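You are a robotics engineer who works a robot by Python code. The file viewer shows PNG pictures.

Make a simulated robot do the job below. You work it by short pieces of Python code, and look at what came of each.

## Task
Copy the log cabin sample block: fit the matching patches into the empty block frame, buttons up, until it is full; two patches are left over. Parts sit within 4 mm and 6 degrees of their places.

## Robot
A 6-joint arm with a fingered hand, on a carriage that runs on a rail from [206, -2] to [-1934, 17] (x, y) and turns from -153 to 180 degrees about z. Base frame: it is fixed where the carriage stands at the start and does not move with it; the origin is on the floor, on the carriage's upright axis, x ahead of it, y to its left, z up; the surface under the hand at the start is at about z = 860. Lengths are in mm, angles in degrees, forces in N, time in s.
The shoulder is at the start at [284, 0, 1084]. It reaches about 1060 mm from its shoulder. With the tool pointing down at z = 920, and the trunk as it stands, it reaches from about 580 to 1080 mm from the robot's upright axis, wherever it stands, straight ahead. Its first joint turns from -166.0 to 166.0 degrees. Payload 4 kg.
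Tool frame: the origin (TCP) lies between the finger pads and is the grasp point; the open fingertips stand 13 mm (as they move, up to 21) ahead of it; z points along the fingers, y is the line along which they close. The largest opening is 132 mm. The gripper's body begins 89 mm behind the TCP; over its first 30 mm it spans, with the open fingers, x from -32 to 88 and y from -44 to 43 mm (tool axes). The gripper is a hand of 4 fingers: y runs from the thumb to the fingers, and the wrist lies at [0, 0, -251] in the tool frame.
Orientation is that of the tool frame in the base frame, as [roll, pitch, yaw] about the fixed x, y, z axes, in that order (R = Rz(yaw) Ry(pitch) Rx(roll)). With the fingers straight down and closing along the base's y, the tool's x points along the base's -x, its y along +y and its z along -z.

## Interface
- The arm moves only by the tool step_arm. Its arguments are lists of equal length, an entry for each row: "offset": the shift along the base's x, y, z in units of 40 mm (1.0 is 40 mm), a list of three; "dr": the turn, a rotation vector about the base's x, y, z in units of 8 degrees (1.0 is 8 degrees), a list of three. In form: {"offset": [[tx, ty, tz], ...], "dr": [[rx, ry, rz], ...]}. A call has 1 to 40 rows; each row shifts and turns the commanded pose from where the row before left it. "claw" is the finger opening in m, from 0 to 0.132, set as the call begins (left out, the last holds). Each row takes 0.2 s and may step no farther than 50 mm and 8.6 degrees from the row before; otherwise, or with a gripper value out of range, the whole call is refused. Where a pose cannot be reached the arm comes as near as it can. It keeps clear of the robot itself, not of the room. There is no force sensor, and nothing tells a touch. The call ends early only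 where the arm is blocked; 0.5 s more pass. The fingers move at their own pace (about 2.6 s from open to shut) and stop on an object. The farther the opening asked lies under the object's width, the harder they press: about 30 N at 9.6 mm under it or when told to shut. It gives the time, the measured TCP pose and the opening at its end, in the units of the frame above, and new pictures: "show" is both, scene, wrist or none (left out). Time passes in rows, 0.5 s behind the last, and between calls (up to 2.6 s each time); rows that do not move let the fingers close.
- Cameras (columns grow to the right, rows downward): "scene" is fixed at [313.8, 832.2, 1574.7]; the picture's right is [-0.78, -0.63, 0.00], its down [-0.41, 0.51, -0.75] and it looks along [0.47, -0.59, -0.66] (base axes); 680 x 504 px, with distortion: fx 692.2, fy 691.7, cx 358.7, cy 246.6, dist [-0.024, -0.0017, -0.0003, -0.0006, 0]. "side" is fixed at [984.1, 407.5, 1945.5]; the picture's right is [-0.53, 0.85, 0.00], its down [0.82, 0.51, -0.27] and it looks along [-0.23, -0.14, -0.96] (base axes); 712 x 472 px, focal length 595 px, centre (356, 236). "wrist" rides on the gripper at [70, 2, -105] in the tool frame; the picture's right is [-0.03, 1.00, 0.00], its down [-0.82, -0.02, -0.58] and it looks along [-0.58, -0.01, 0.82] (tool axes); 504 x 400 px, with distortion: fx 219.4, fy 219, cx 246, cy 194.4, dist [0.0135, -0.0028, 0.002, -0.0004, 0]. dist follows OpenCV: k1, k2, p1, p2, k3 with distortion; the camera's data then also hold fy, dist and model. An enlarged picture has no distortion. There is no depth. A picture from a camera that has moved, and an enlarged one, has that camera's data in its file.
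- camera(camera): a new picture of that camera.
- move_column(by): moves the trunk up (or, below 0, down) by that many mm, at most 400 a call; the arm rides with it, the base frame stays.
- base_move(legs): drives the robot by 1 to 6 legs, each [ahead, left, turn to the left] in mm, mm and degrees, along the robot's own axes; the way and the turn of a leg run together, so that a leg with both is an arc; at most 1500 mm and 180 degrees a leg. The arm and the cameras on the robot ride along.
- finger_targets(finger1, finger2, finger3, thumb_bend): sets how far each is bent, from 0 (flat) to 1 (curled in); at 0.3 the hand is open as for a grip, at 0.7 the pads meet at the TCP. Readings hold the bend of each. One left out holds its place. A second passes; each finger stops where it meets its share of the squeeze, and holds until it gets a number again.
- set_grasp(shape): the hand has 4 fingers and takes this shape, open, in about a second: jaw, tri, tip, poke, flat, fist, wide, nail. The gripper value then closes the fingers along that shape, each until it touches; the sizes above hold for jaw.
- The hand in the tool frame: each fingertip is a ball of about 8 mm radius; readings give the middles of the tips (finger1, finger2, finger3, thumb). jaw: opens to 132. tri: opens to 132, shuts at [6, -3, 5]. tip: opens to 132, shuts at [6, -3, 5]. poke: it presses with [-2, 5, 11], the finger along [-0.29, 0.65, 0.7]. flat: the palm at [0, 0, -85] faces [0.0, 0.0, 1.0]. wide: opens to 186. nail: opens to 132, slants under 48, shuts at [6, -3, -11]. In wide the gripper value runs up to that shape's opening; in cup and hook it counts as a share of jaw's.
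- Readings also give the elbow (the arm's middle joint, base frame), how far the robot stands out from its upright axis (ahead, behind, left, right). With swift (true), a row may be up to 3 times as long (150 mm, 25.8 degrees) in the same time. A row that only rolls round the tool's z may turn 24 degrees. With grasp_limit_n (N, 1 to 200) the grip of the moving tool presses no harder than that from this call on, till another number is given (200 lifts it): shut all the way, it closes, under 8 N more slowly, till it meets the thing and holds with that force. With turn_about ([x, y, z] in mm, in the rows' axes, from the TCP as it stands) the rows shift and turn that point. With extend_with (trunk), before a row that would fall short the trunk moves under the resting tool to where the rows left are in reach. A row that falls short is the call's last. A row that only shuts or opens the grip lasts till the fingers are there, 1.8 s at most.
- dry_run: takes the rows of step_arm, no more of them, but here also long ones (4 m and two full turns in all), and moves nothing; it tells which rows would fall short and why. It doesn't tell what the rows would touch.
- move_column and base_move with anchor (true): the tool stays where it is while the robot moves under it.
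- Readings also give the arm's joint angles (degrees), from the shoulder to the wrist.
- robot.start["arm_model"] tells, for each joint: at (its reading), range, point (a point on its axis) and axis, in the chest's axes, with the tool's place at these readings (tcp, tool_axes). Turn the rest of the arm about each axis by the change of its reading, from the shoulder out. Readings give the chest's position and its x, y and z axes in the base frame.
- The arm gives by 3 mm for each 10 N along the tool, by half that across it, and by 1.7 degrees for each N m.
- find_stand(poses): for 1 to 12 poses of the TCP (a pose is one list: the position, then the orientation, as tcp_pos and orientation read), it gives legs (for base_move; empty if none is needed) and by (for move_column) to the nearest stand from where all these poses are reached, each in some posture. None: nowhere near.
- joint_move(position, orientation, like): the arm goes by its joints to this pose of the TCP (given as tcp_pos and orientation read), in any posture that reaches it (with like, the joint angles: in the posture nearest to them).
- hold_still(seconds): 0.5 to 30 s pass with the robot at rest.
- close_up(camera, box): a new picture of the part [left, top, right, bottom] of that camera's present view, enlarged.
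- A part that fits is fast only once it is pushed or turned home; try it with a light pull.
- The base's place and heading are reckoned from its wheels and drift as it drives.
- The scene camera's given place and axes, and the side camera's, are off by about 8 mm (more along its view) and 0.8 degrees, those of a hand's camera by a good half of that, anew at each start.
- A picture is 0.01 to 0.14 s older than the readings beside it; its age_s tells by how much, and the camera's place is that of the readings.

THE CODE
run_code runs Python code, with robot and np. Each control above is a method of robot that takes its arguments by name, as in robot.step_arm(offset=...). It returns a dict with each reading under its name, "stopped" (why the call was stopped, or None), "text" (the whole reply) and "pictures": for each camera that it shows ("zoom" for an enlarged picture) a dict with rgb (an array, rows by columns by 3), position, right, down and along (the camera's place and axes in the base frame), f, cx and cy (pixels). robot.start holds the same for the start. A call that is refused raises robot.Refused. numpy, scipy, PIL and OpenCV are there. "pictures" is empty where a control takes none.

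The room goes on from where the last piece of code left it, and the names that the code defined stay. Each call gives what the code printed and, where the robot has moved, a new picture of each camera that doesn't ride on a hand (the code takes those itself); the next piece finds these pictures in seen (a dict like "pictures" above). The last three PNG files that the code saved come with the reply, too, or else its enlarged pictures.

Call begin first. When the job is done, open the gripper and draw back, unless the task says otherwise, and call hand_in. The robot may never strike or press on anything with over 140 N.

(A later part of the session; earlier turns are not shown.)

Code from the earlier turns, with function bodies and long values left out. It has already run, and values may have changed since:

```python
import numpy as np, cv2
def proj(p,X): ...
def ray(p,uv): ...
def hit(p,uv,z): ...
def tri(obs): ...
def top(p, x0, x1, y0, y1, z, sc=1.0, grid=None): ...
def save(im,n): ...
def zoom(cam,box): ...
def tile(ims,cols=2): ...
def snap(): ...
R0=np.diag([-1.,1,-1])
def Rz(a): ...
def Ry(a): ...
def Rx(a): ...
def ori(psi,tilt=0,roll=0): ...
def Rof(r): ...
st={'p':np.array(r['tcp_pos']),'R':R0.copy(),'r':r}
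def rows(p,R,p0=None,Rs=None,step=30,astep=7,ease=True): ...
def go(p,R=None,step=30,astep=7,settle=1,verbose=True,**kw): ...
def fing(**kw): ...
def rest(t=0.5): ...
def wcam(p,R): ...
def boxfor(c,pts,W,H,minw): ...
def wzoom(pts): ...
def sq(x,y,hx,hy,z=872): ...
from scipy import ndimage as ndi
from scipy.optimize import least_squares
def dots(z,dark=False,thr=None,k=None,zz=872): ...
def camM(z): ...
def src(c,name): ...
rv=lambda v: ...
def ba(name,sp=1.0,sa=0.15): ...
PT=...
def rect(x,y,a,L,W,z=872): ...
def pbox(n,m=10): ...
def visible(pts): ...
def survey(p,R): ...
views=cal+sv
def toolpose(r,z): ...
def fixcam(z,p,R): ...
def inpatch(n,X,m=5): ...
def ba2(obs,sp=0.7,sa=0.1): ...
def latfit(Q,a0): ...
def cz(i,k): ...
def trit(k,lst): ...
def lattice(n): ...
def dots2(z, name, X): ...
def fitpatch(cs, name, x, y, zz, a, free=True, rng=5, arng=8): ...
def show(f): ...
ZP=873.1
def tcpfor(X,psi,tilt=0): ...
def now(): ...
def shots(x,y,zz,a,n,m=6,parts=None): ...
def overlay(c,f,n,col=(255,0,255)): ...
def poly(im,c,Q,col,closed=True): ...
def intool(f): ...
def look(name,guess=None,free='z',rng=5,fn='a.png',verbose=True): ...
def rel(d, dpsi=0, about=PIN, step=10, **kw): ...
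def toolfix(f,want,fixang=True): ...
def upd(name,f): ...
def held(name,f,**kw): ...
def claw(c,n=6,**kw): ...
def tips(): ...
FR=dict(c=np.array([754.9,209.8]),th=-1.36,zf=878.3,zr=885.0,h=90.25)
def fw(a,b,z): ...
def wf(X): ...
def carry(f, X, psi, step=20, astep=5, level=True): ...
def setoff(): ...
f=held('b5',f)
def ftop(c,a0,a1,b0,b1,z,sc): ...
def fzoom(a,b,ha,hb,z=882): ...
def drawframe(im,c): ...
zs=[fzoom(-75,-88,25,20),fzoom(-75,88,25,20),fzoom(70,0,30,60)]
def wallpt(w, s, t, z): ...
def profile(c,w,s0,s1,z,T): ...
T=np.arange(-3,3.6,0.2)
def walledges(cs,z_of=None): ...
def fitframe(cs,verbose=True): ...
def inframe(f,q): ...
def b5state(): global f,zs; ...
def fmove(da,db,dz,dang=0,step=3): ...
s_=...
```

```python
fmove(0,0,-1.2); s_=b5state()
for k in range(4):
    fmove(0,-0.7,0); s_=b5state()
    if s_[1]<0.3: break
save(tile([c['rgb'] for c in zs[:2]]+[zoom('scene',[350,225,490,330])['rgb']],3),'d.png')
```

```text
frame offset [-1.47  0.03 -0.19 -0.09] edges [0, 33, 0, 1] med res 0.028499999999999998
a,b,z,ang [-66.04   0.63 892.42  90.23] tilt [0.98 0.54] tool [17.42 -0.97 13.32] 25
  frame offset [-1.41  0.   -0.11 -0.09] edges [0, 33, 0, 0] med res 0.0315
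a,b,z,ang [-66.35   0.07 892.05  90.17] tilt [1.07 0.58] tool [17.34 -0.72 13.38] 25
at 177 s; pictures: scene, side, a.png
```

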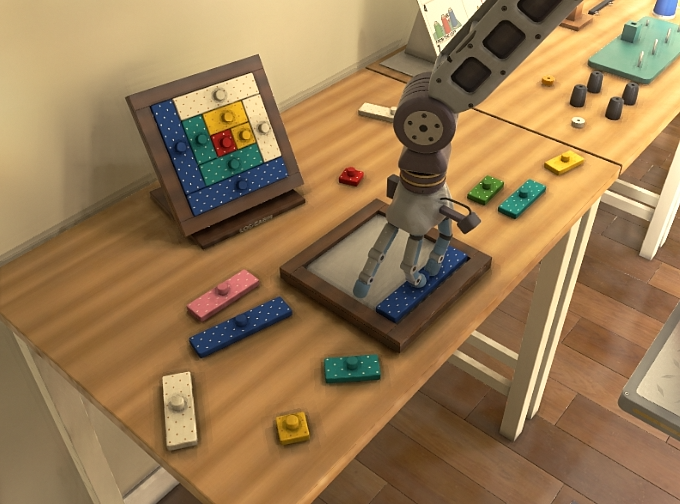

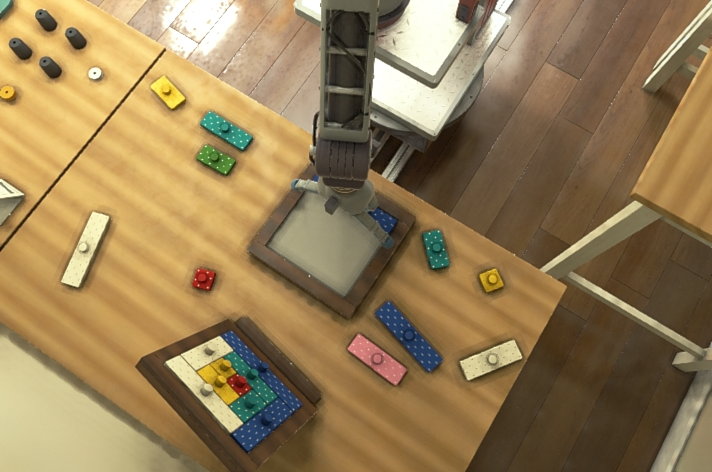

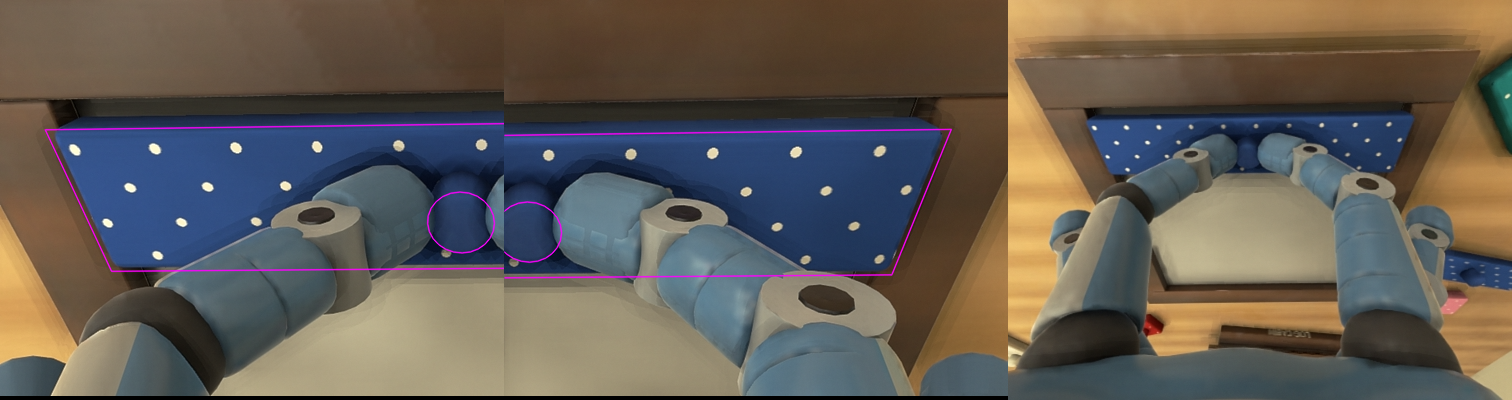

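```python
FR['ho']=114.0
def outeredges(cs):
    out=[];T=np.arange(-4,4.01,0.1)+FR['ho']-FR['h']
    for c in cs:
        ca,cb=wf(c['position']);H,W=c['rgb'].shape[:2];ho=FR['ho']
        for w in range(4):
            if not {0:ca>-ho+5,1:ca<ho-5,2:cb>-ho+5,3:cb<ho-5}[w]: continue
            z=FR['zr']-0.3
            for s0 in np.arange(-110,107,5.):
                uv=proj(c,wallpt(w,np.array([s0,s0+5])[:,None],T[[0,-1]][None],z)).reshape(-1,2)
                if (uv<1).any() or (uv[:,0]>W-2).any() or (uv[:,1]>H-2).any(): continue
                pr=profile(c,w,s0,s0+5,z,T);C=(pr[:,0]-pr[:,2])/(pr[:,0]+pr[:,2]+1)
                if C.min()<0.08: continue
                g=pr[:,0]-pr[:,2];d=ndi.gaussian_filter1d(np.log(g+10),1.5,order=1);k=d.argmax()
                if k<8 or k>len(T)-9 or d[k]<0.035: continue
                out.append((w,c['position'],wallpt(w,s0+2.5,T[k],z),z))
    return out
def wallt(E):
    h=FR['h'];o={}
    for w,C,X,z in E:
        a,b=wf(X);o.setdefault(w,[]).append({0:-a,1:a,2:-b,3:b}[w])
    return {w:(len(v),np.round(np.median(v),2),np.round(np.std(v),2)) for w,v in sorted(o.items())}
for i in (7,8,9,14):
    cs=[cz(i,k) for k in views[i]['zs'] if k[0]=='F'];print(i,'outer',wallt(outeredges(cs)),'inner',wallt(walledges(cs)))
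zs=[fzoom(-85,-95,30,25),fzoom(-85,95,30,25),fzoom(90,0,30,60)]
print(wallt(outeredges(zs)),wallt(walledges(zs)))
save(tile([c['rgb'] for c in zs[:2]]+[zoom('scene',[350,225,490,330])['rgb'],zoom('side',[320,160,440,240])['rgb']],2),'d.png')
```

```text
7 outer {0: (1, np.float64(116.3), np.float64(0.0)), 1: (23, np.float64(113.8), np.float64(0.13))} inner {0: (16, np.float64(89.45), np.float64(0.13)), 1: (23, np.float64(89.5), np.float64(0.08)), 2: (8, np.float64(87.85), np.float64(0.32)), 3: (20, np.float64(90.35), np.float64(0.07))}
8 outer {0: (12, np.float64(115.15), np.float64(1.29)), 1: (27, np.float64(113.8), np.float64(0.13)), 2: (8, np.float64(113.5), np.float64(0.07))} inner {0: (6, np.float64(89.05), np.float64(0.56)), 1: (25, np.float64(89.6), np.float64(0.05)), 2: (20, np.float64(88.35), np.float64(0.56)), 3: (20, np.float64(89.9), np.float64(0.08))}
9 outer {0: (2, np.float64(115.45), np.float64(1.35)), 1: (15, np.float64(113.7), np.float64(0.05))} inner {0: (10, np.float64(90.2), np.float64(0.26)), 1: (15, np.float64(89.2), np.float64(0.17)), 2: (20, np.float64(89.55), np.float64(0.47))}
14 outer {0: (11, np.float64(114.0), np.float64(0.05)), 1: (12, np.float64(113.7), np.float64(0.04)), 2: (24, np.float64(113.6), np.float64(0.09))} inner {0: (27, np.float64(89.4), np.float64(0.56)), 1: (28, np.float64(89.7), np.float64(0.04)), 2: (20, np.float64(88.65), np.float64(0.35)), 3: (27, np.float64(90.2), np.float64(0.07))}
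{1: (27, np.float64(114.0), np.float64(0.17)), 2: (11, np.float64(113.5), np.float64(0.03)), 3: (10, np.float64(114.4), np.float64(0.06))} {1: (31, np.float64(88.7), np.float64(0.09))}
at 177 s; pictures: d.png
```

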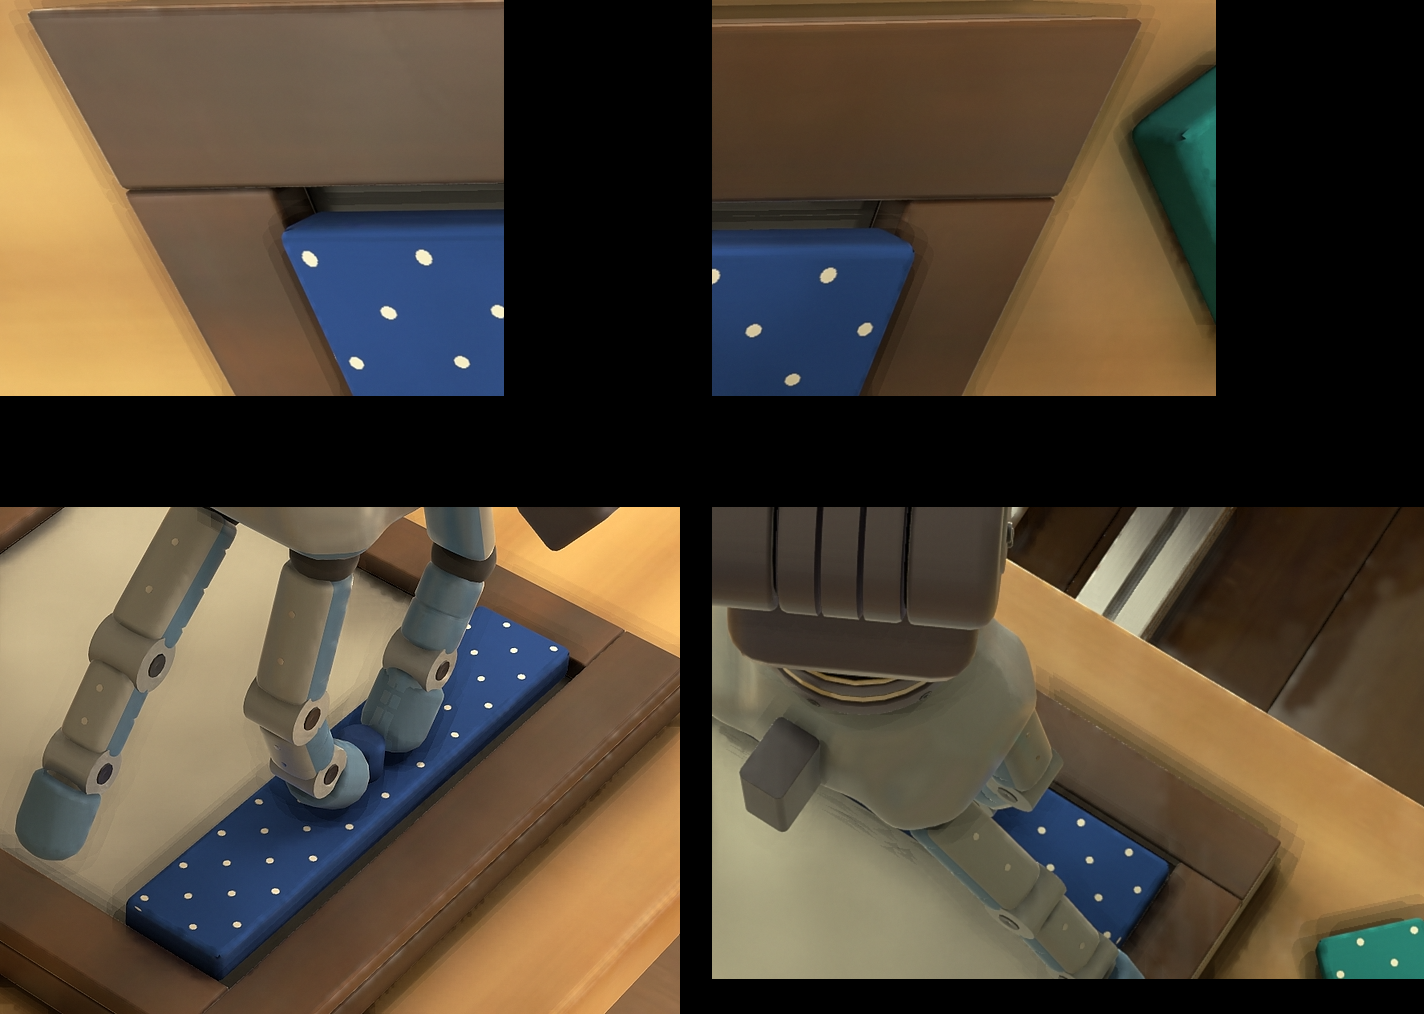

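```python
FR['ho']=113.85
def fitframe(cs,verbose=True):
    E=[e+(FR['ho'],0.12) for e in outeredges(cs)]+[e+(90.0,0.5) for e in walledges(cs) if e[3]>880]
    def f(q):
        e=[]
        for w,C,X,z,h,sg in E:
            Y=C+(X-C)*(z+q[3]-C[2])/(z-C[2]);a,b=(wf(Y)-q[:2])@Rz(q[2])[:2,:2]
            e.append({0:-h-a,1:a-h,2:-h-b,3:b-h}[w]/sg)
        return np.r_[e,q[:2]/3,q[2]/0.15,q[3]/0.7]
    q=least_squares(f,np.zeros(4),loss='soft_l1').x;o=least_squares(f,q,loss='cauchy');q=o.x
    if verbose: print('  frame offset',q.round(2),'edges',[sum(e[0]==w for e in E) for w in range(4)],'med res %.2f'%np.median(np.abs(o.fun[:-4])))
    return q
def b5state():
    global f,zs
    f=held('b5',f,verbose=False);zs=[fzoom(-85,-95,30,25),fzoom(-85,95,30,25),fzoom(100,0,30,60)]
    q=fitframe(zs);s_=inframe(f,q);print('a,b,z,ang',s_.round(2),'tilt',f['tilt'].round(2),'tool',f['tp'].round(2),f['n']);return s_
s_=b5state()
for k in range(3):
    fmove(0,0,-1.5); s_=b5state()
    if abs(f['tilt'][0])>1.7 or s_[2]<888.8: break
save(tile([c['rgb'] for c in zs[:2]]+[zoom('scene',[350,225,490,330])['rgb']],2),'d.png')
```

```text
frame offset [-0.05  0.18 -0.2   0.11] edges [0, 25, 11, 10] med res 0.45
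a,b,z,ang [-67.72  -0.17 891.86  90.26] tilt [1.06 0.58] tool [17.35 -0.73 13.37] 25
  frame offset [-0.01  0.51 -0.19  0.08] edges [0, 25, 10, 11] med res 0.42
a,b,z,ang [-67.53  -0.13 890.33  90.17] tilt [0.71 0.4 ] tool [17.31 -0.75 13.38] 25
  frame offset [-0.03 -0.02 -0.25  0.34] edges [0, 25, 10, 11] med res 0.39
a,b,z,ang [-67.59  -0.22 889.15  90.18] tilt [ 0.05 -0.15] tool [17.24 -0.79 13.24] 25
  frame offset [-0.61 -0.02 -0.28  0.17] edges [0, 25, 10, 11] med res 0.41
a,b,z,ang [-67.44  -0.14 889.14  90.2 ] tilt [ 0.08 -0.15] tool [17.24 -0.51 12.8 ] 25
at 183 s; pictures: scene, side, a.png, d.png
```

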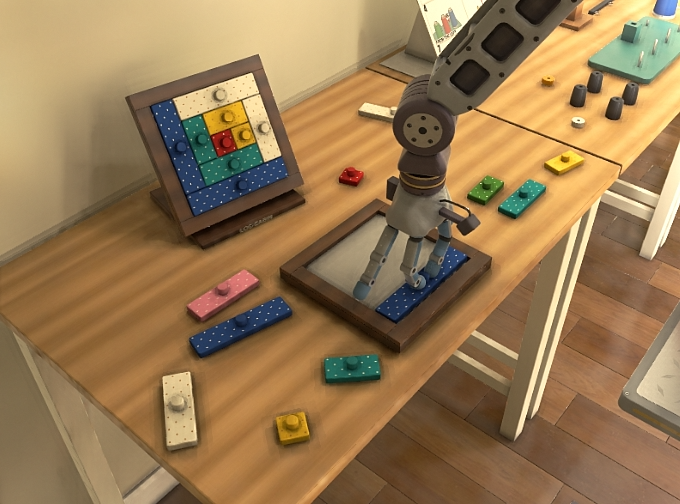

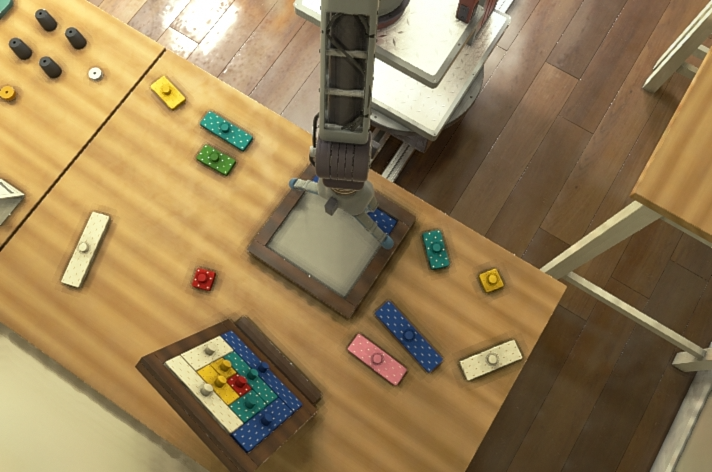

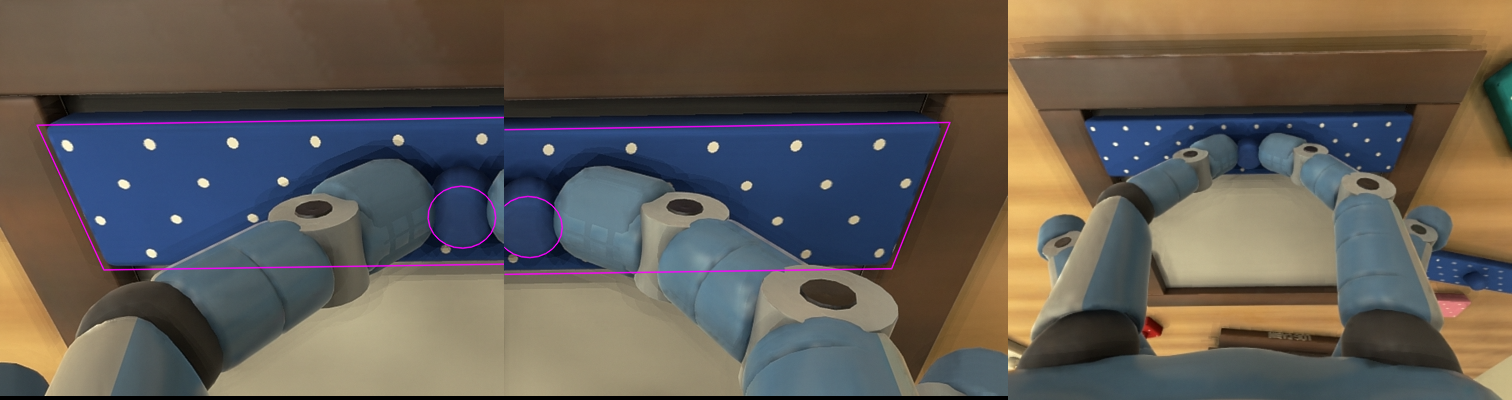

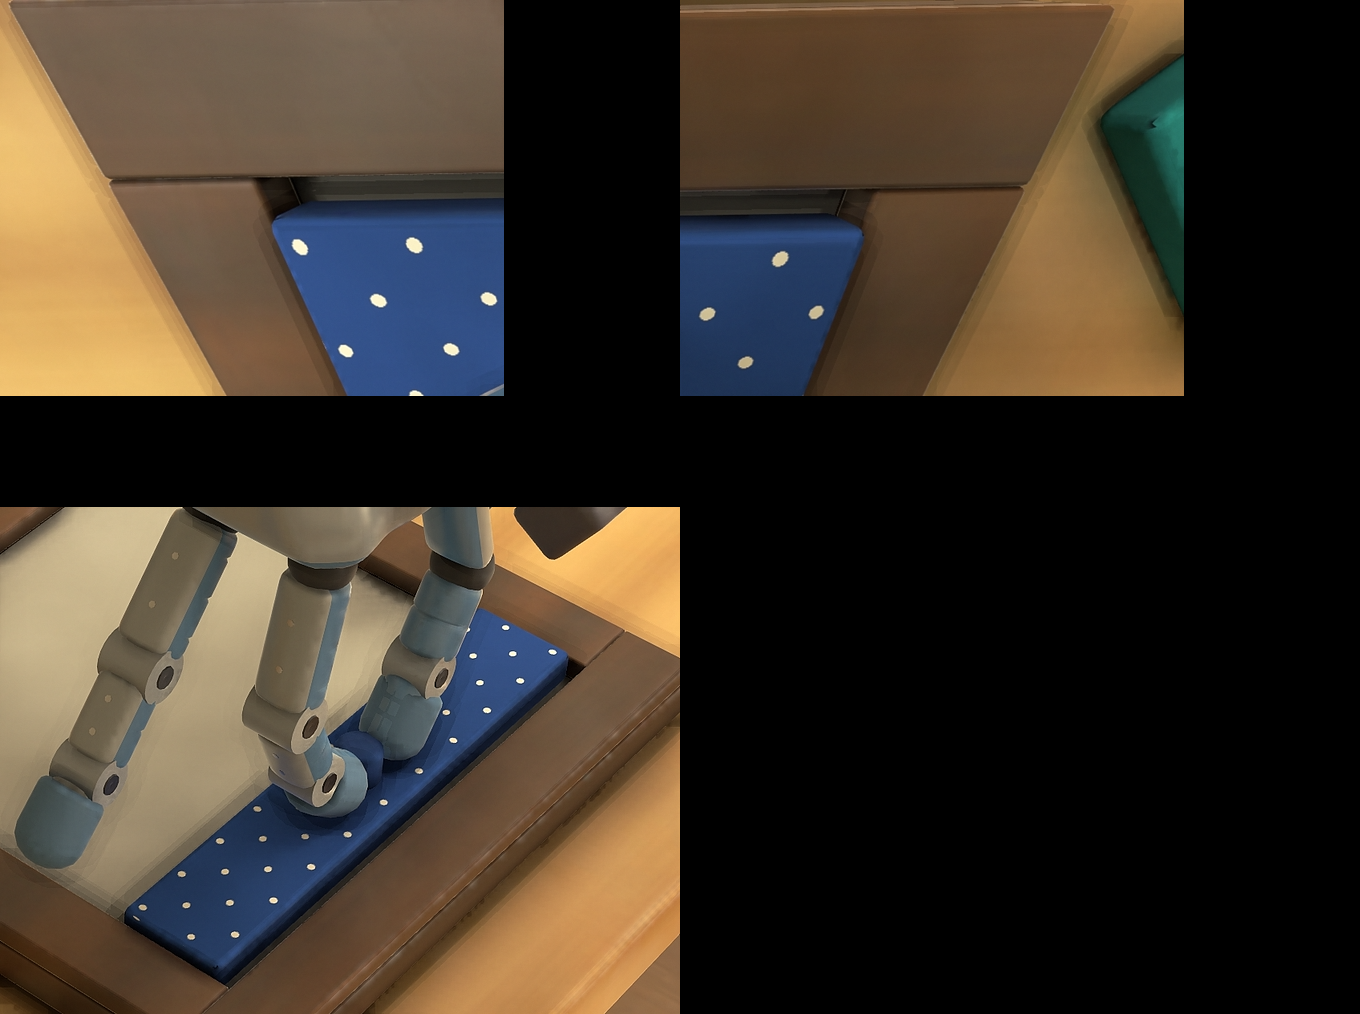

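```python
fmove(0,0,1.6); s_=b5state()
fmove(-3,0,0,step=1.5); s_=b5state()
for k in range(4):
    a0=s_[0]; fmove(-1.0,0,0); s_=b5state()
    if s_[0]-a0>-0.3 and s_[0]<-71.3: break
save(tile([c['rgb'] for c in zs[:2]]+[zoom('scene',[350,225,490,330])['rgb']],2),'d.png')
```

```text
frame offset [-0.58 -0.04 -0.31  0.18] edges [0, 25, 10, 11] med res 0.50
a,b,z,ang [-67.48  -0.22 889.16  90.24] tilt [ 0.1  -0.15] tool [17.22 -0.58 13.03] 25
  frame offset [-0.29  0.05 -0.13 -0.  ] edges [0, 25, 10, 10] med res 0.39
a,b,z,ang [-69.58   0.43 889.17  90.06] tilt [ 0.02 -0.11] tool [17.19 -0.71 13.15] 25
  frame offset [ 0.18  0.33 -0.17  0.24] edges [0, 25, 11, 10] med res 0.31
a,b,z,ang [-71.05   0.24 889.14  89.37] tilt [ 0.02 -0.16] tool [16.87 -0.73 12.98] 25
  frame offset [ 0.2   0.33 -0.18  0.24] edges [0, 25, 11, 10] med res 0.34
a,b,z,ang [-71.08   0.24 889.13  89.38] tilt [ 0.02 -0.17] tool [16.87 -0.73 12.98] 25
  frame offset [-0.45  0.28 -0.16  0.31] edges [0, 26, 11, 11] med res 0.47
a,b,z,ang [-72.52   0.47 889.16  90.06] tilt [ 0.02 -0.16] tool [16.94 -0.63 13.07] 25
  frame offset [ 0.52 -0.39 -0.07  0.61] edges [0, 25, 11, 11] med res 0.38
a,b,z,ang [-73.1    0.43 889.78  90.04] tilt [ 0.  -2.4] tool [16.18 -0.51 13.  ] 24
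at 192 s; pictures: scene, side, a.png, d.png
```

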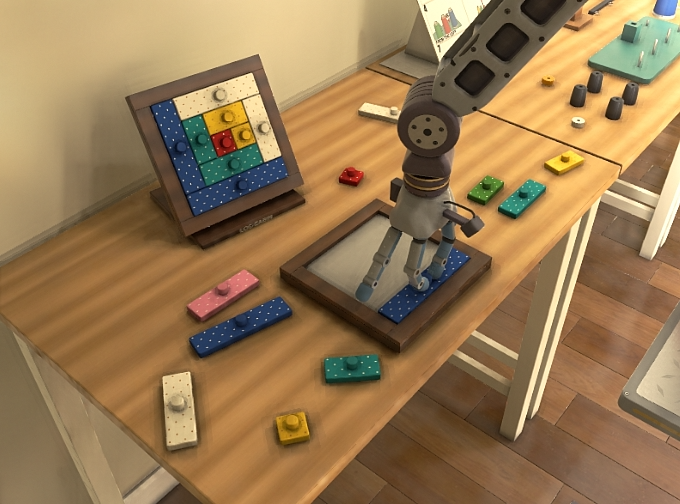

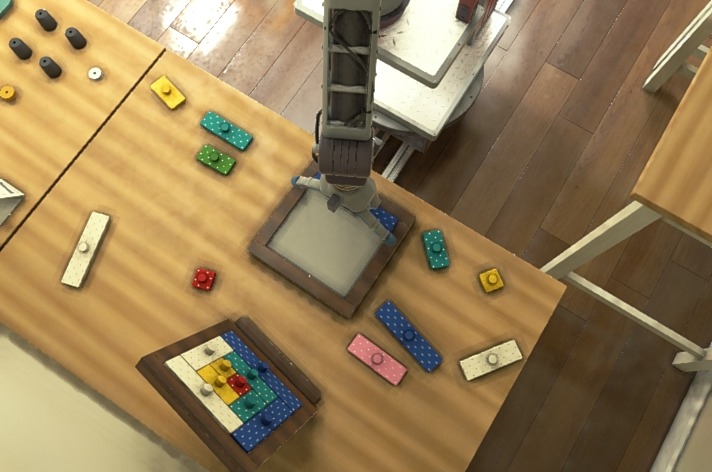

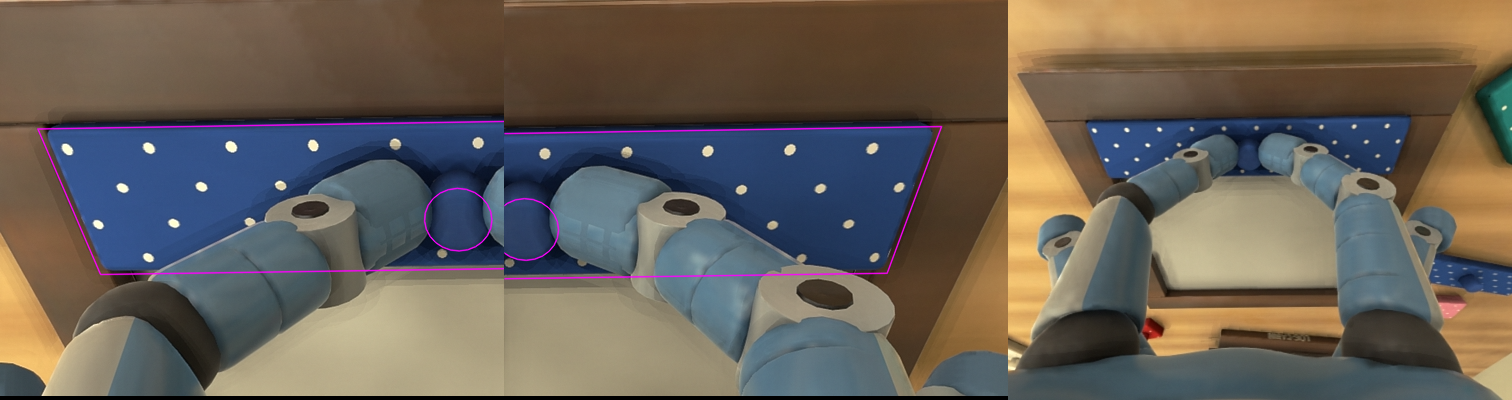

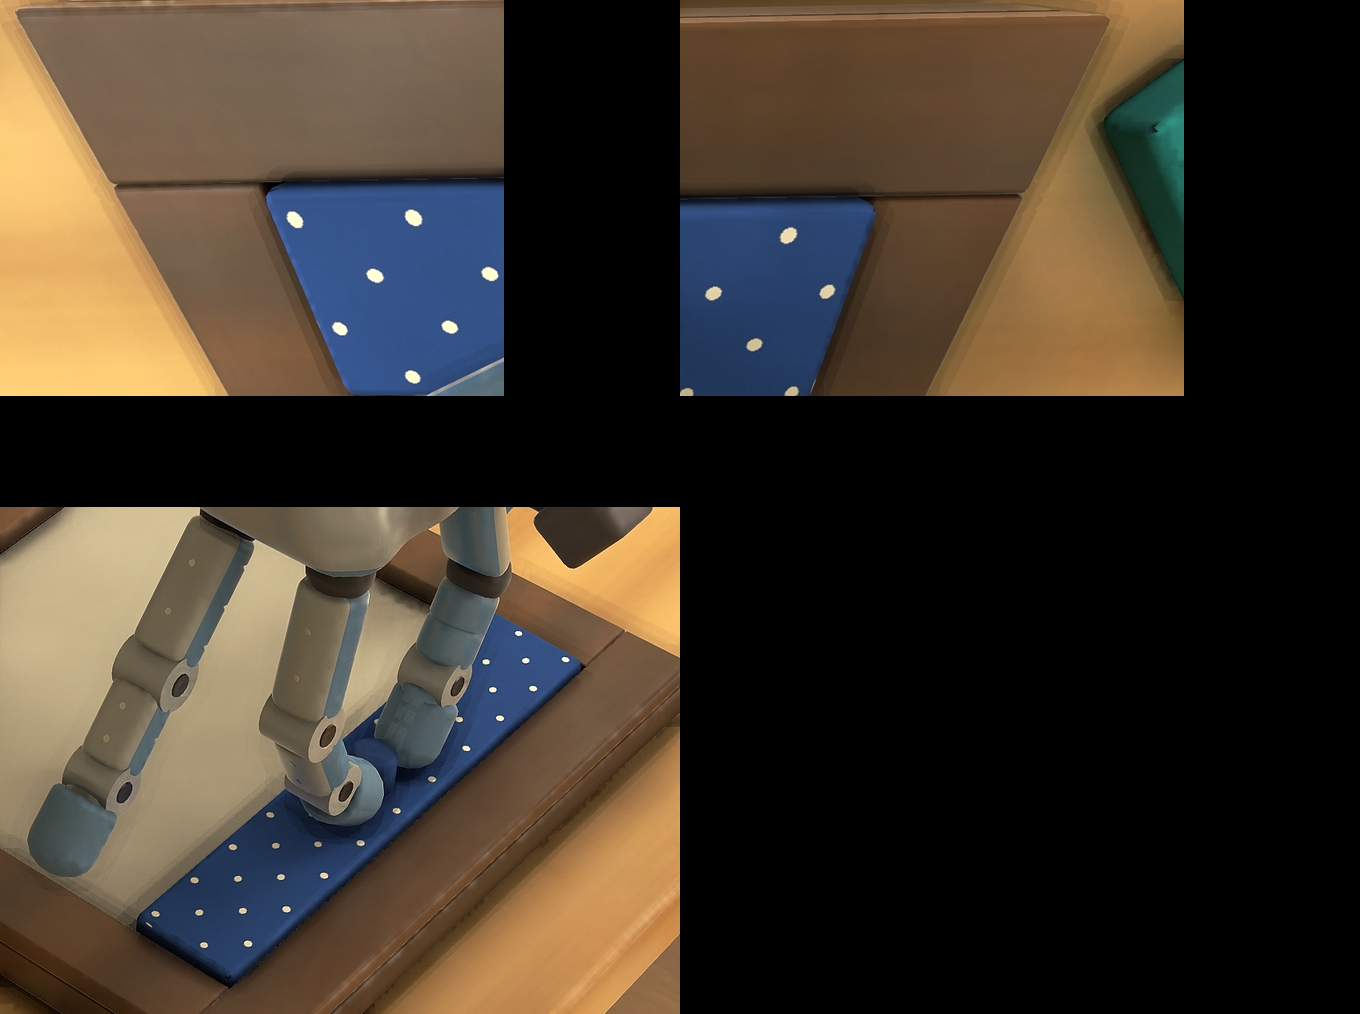

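```python
fmove(0.6,0,0)
def release(b=0.615):
    for k in range(3):
        fing(finger1=b,thumb_bend=b); rest(0.5); tips()
        if st['r']['width']>21: break
release()
rel([0,0,25],step=6)
PL={}
def placed(name,a,b,ang,fn=None,free=True,rng=4,verbose=False):
    X=fw(a,b,889.1);return look(name,(X[0],X[1],X[2],ang+FR['th']),free=free,rng=rng,fn=fn,verbose=verbose)
f=placed('b5',-72.5,0,90,'a.png');zs=[fzoom(-85,-95,30,25),fzoom(-85,95,30,25),fzoom(100,0,30,60)]
q=fitframe(zs);print(inframe(f,q).round(2),f['tilt'].round(2))
```

```text
tips [[18.2, 23.0, 5.3], [-18.5, 101.7, -11.7], [-18.3, -104.0, -13.9], [17.7, -19.1, 1.9]] [0.61, 0.0, 0.0, 0.61] w 26.6 fingers
  frame offset [-0.78  0.76 -0.27  0.15] edges [0, 25, 11, 11] med res 0.43
[-72.21  -0.48 889.15  90.21] [ 0.13 -0.04]
at 197 s; pictures: scene, side, a.png
```

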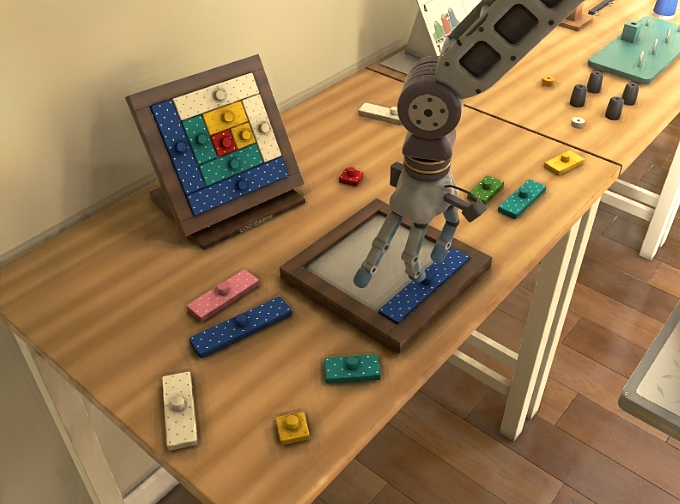

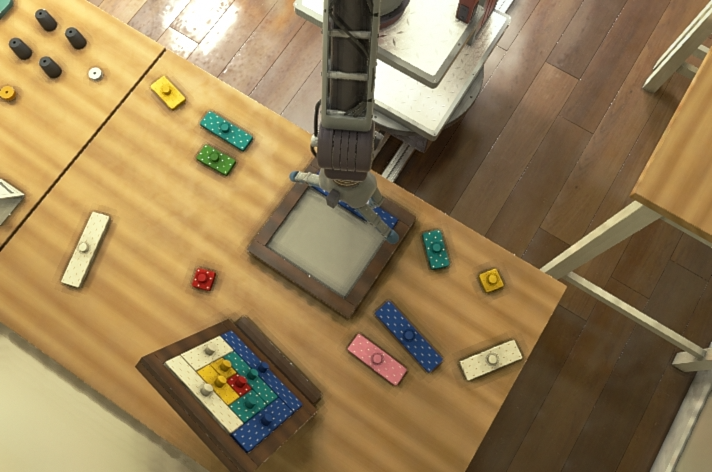

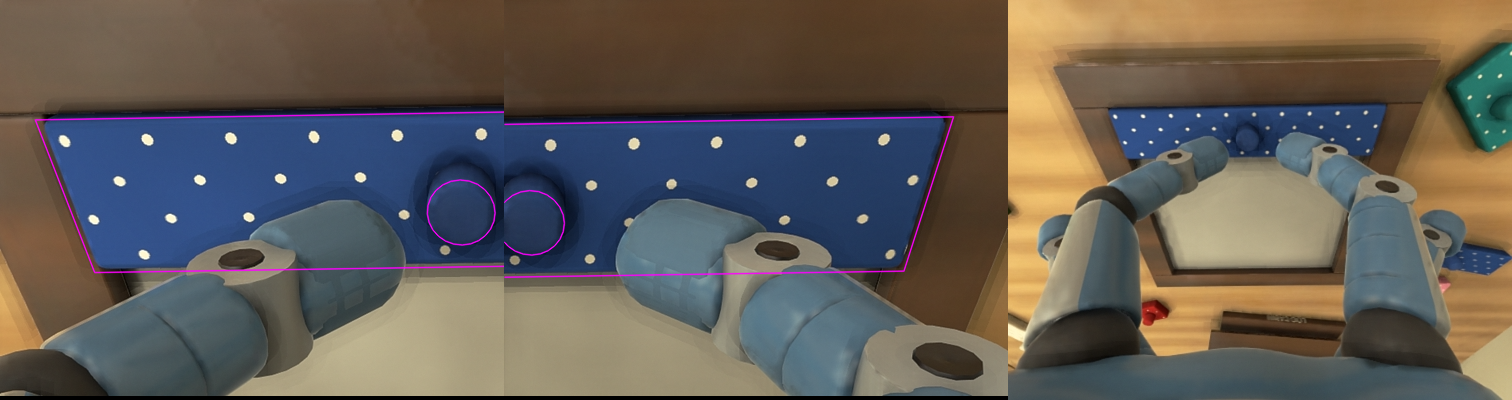

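```python
def psi_of(R): M=R@R0.T; return np.degrees(np.arctan2(M[1,0],M[0,0]))
def approach(name,psi,zup=965):
    if st['p'][2]<zup: rel([0,0,zup-st['p'][2]],step=20)
    robot.set_grasp(shape='tip')
    x,y,a,n=PT[name];p,R=tcpfor([x,y,ZP+40],psi);p[:2]-=st['off'][:2]
    go([p[0],p[1],max(zup,p[2])],R,verbose=False,claw=0.028); claw(0.028,6)
    go(p,R,step=15,verbose=False)
    f=look(name,rng=7); upd(name,f); tips(); print(st['r']['joint angles']); return f
def descend(name,f,ang=0):
    for zt in (25,17,14.6):
        d,da=toolfix(f,[17.8,0,zt]); rel(d,(da-ang+45)%90-45,step=8); f=look(name,fn=None); 
    for k in range(3):
        e=f['tp']-[17.8,0,14.0]
        if abs(e[0])<0.9 and abs(e[1])<1.3 and -0.5<e[2]<0.45: break
        d,da=toolfix(f,[17.8,0,14.0]); rel(d*0.8,0); f=look(name,fn=None)
    return f
def grip(name,f):
    claw(0.008,8,grasp_limit_n=12); f=held(name,f); tips(); return f
def lift(name,f,h=12):
    rel([0,0,h],step=4)
    for k in range(7):
        fing(finger2=0.0,finger3=0.0)
        if max(st['r']['bend'][1:3])<0.04: break
    f=held(name,f); tips(); return f
f=approach('b4',PT['b4'][2]-90)
```

```text
b4 p [840.75 428.14 873.12] a 74.07 tilt(long,cross) [-0. -0.] n 27 rms 0.22 | in tool [20.04 -1.14 54.35] ang 0.07
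  tips [[17.6, 21.7, 6.8], [-17.9, 21.7, 4.8], [-17.7, -21.7, 5.5], [17.8, -22.0, 5.4]] [0.62, 0.62, 0.62, 0.62] w 26.9 tip
[-36.4, 52.4, 0.0, 64.1, -0.1, 63.4, -37.6]
at 205 s; pictures: scene, side, a.png
```

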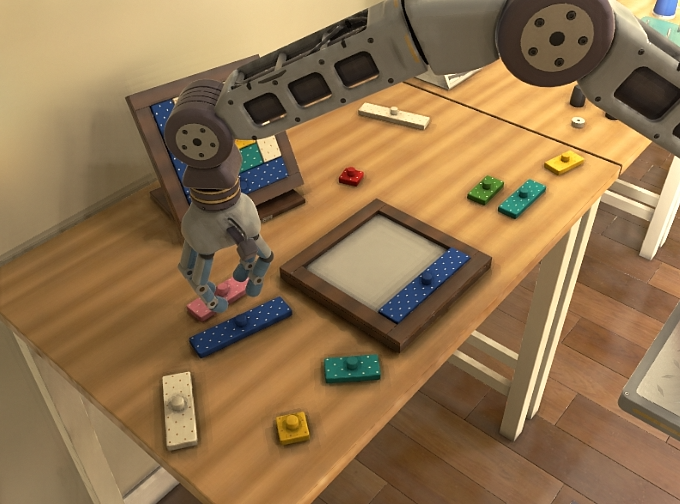

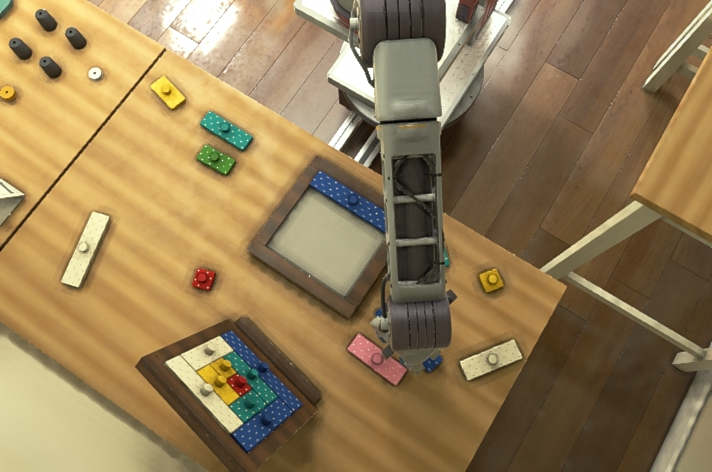

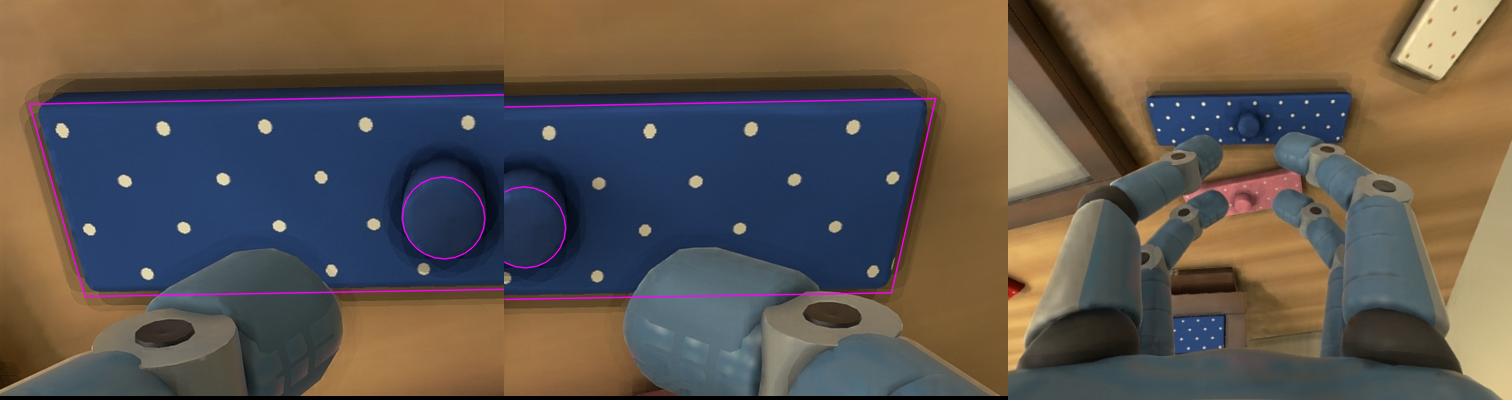

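```python
f=descend('b4',f); f=grip('b4',f)
assert 8<st['r']['width']<14 and abs(f['tp'][0]-17.8)<2 and abs(f['tp'][1])<2.5
f=lift('b4',f)
```

```text
b4 p [841.04 428.57 873.86] a 74.10 tilt(long,cross) [ 0. -0.] n 19 rms 0.21 | in tool [17.76  0.87 23.65] ang 0.06
b4 p [840.76 428.32 873.58] a 74.12 tilt(long,cross) [-0. -0.] n 18 rms 0.28 | in tool [18.47 -0.12 16.91] ang 0.08
b4 p [840.98 428.69 873.34] a 74.15 tilt(long,cross) [ 0. -0.] n 17 rms 0.41 | in tool [17.07  0.13 14.92] ang 0.08
b4 p [841.4  428.41 873.79] a 74.15 tilt(long,cross) [-0. -0.] n 17 rms 0.46 | in tool [17.04  0.14 13.88] ang 0.08
b4 p [841.45 427.53 873.92] a 74.38 tilt(long,cross) [-0.   0.3] n 17 rms 0.24 | in tool [16.75 -0.74 13.71] ang 0.30
  tips [[18.6, 12.5, 4.9], [-17.4, 8.0, 2.9], [-17.4, -7.2, 3.5], [17.9, -13.9, 4.8]] [0.67, 0.71, 0.71, 0.67] w 9.3 tip
b4 p [841.7  427.49 885.38] a 74.44 tilt(long,cross) [-1.   0.9] n 16 rms 0.27 | in tool [16.67 -1.34 13.62] ang 0.41
  tips [[18.1, 12.6, 5.0], [-18.6, 103.7, -14.0], [-17.6, -98.6, -8.1], [17.9, -13.9, 4.8]] [0.67, 0.0, 0.03, 0.67] w 10.6 fingers
at 222 s; pictures: scene, side, a.png
```

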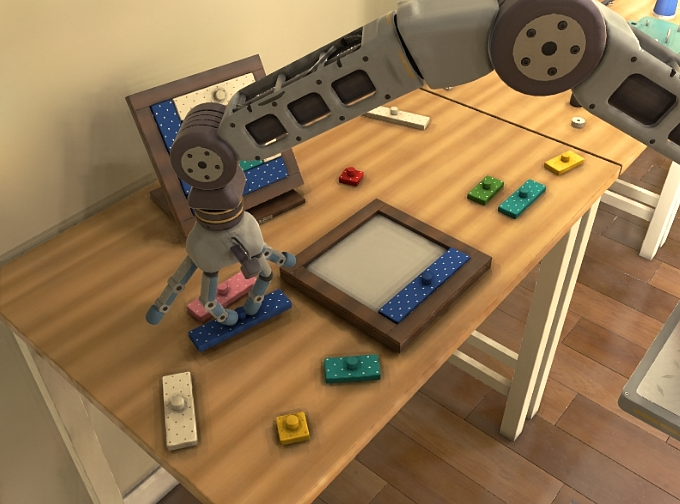

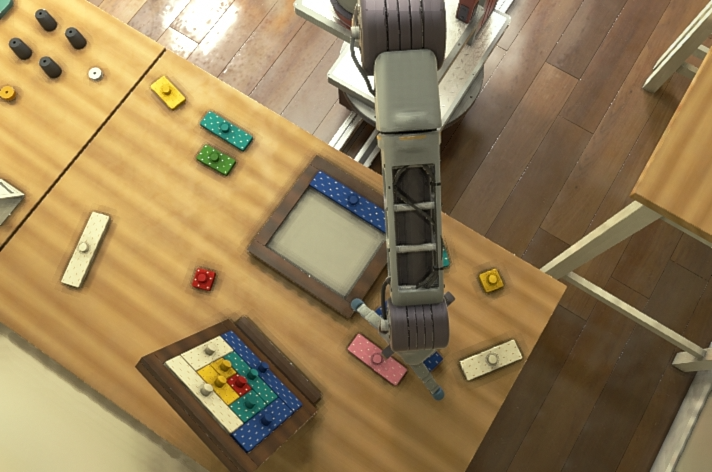

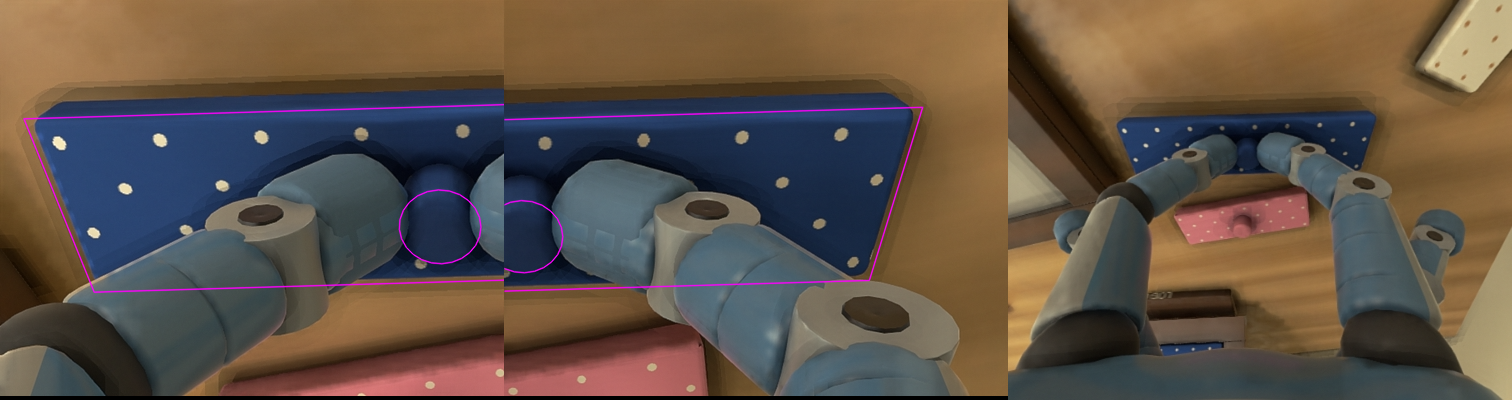

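```python
PL={'b5':np.array([-72.3,-0.45,889.1,90.1])}
BOXES=[[0,20,170,155],[334,20,504,155],[165,205,335,340],[167,0,337,135]]
def fshots(): return [fixcam(zoom('wrist',b),*st['pose']) for b in BOXES]
def nb(name,q,extra=()):
    a,b,z,ang=PL[name];X=fw(a+q[0],b+q[1],z+q[3]);n=PT[name][3]
    cs=shots(X[0],X[1],X[2],ang+FR['th'],n)
    g=fitpatch(cs,name,X[0],X[1],X[2],ang+FR['th']+q[2],free='z' if n>1 else False,rng=3,arng=2);g['cs']=cs;return g
def state(name,nbs=(),verbose=True,pic='a.png'):
    global f,zs,q
    f=held(name,f,verbose=False,fn=None,rng=4);zs=fshots();q=fitframe(zs,verbose);s_=inframe(f,q)
    print(name,'a,b,z,ang',s_.round(2),'tilt',f['tilt'].round(2),'tool',f['tp'].round(2),f['n'],'rms %.2f'%f['rms'])
    for k in nbs:
        try: g=nb(k,q);print('    nb',k,inframe(g,q).round(2),g['n'],'rms %.2f'%g['rms'])
        except Exception as e: print('    nb',k,'not seen')
    if pic: save(tile([overlay(c,f,PT[name][3]) for c in f['cs']]+[st['w']['rgb']],3),pic)
    setoff();return s_
def tohover(name,a,b,psi):
    global f
    setoff(); rel([0,0,935-f['p'][2]],step=10)
    carry(f,fw(a,b,935),psi+FR['th']); f=held(name,f,fn=None); setoff()
    carry(f,fw(a,b,908),psi+FR['th'],step=8)
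fing(finger2=0.0,finger3=0.0)
tohover('b4',18,67,-90); s_=state('b4',['b5']); tips()
save(tile([c['rgb'] for c in zs],2),'b.png')
```

```text
b4 p [772.87 275.91 935.39] a -1.29 tilt(long,cross) [-1.1  0.8] n 17 rms 0.39 | in tool [16.61 -1.32 13.58] ang 0.35
  frame offset [ 0.34  0.15 -0.06 -0.07] edges [9, 11, 20, 32] med res 0.23
b4 a,b,z,ang [ 17.72  65.92 907.72   0.1 ] tilt [-1.13  0.82] tool [16.61 -1.31 13.58] 17 rms 0.40
    nb b5 [-72.57  -0.42 889.16  90.01] 24 rms 0.22
  tips [[18.1, 12.6, 5.0], [-18.6, 103.7, -14.0], [-18.0, -102.7, -11.8], [17.9, -13.9, 4.8]] [0.67, 0.0, 0.0, 0.67] w 10.5 fingers
at 232 s; pictures: scene, side, a.png, b.png
```

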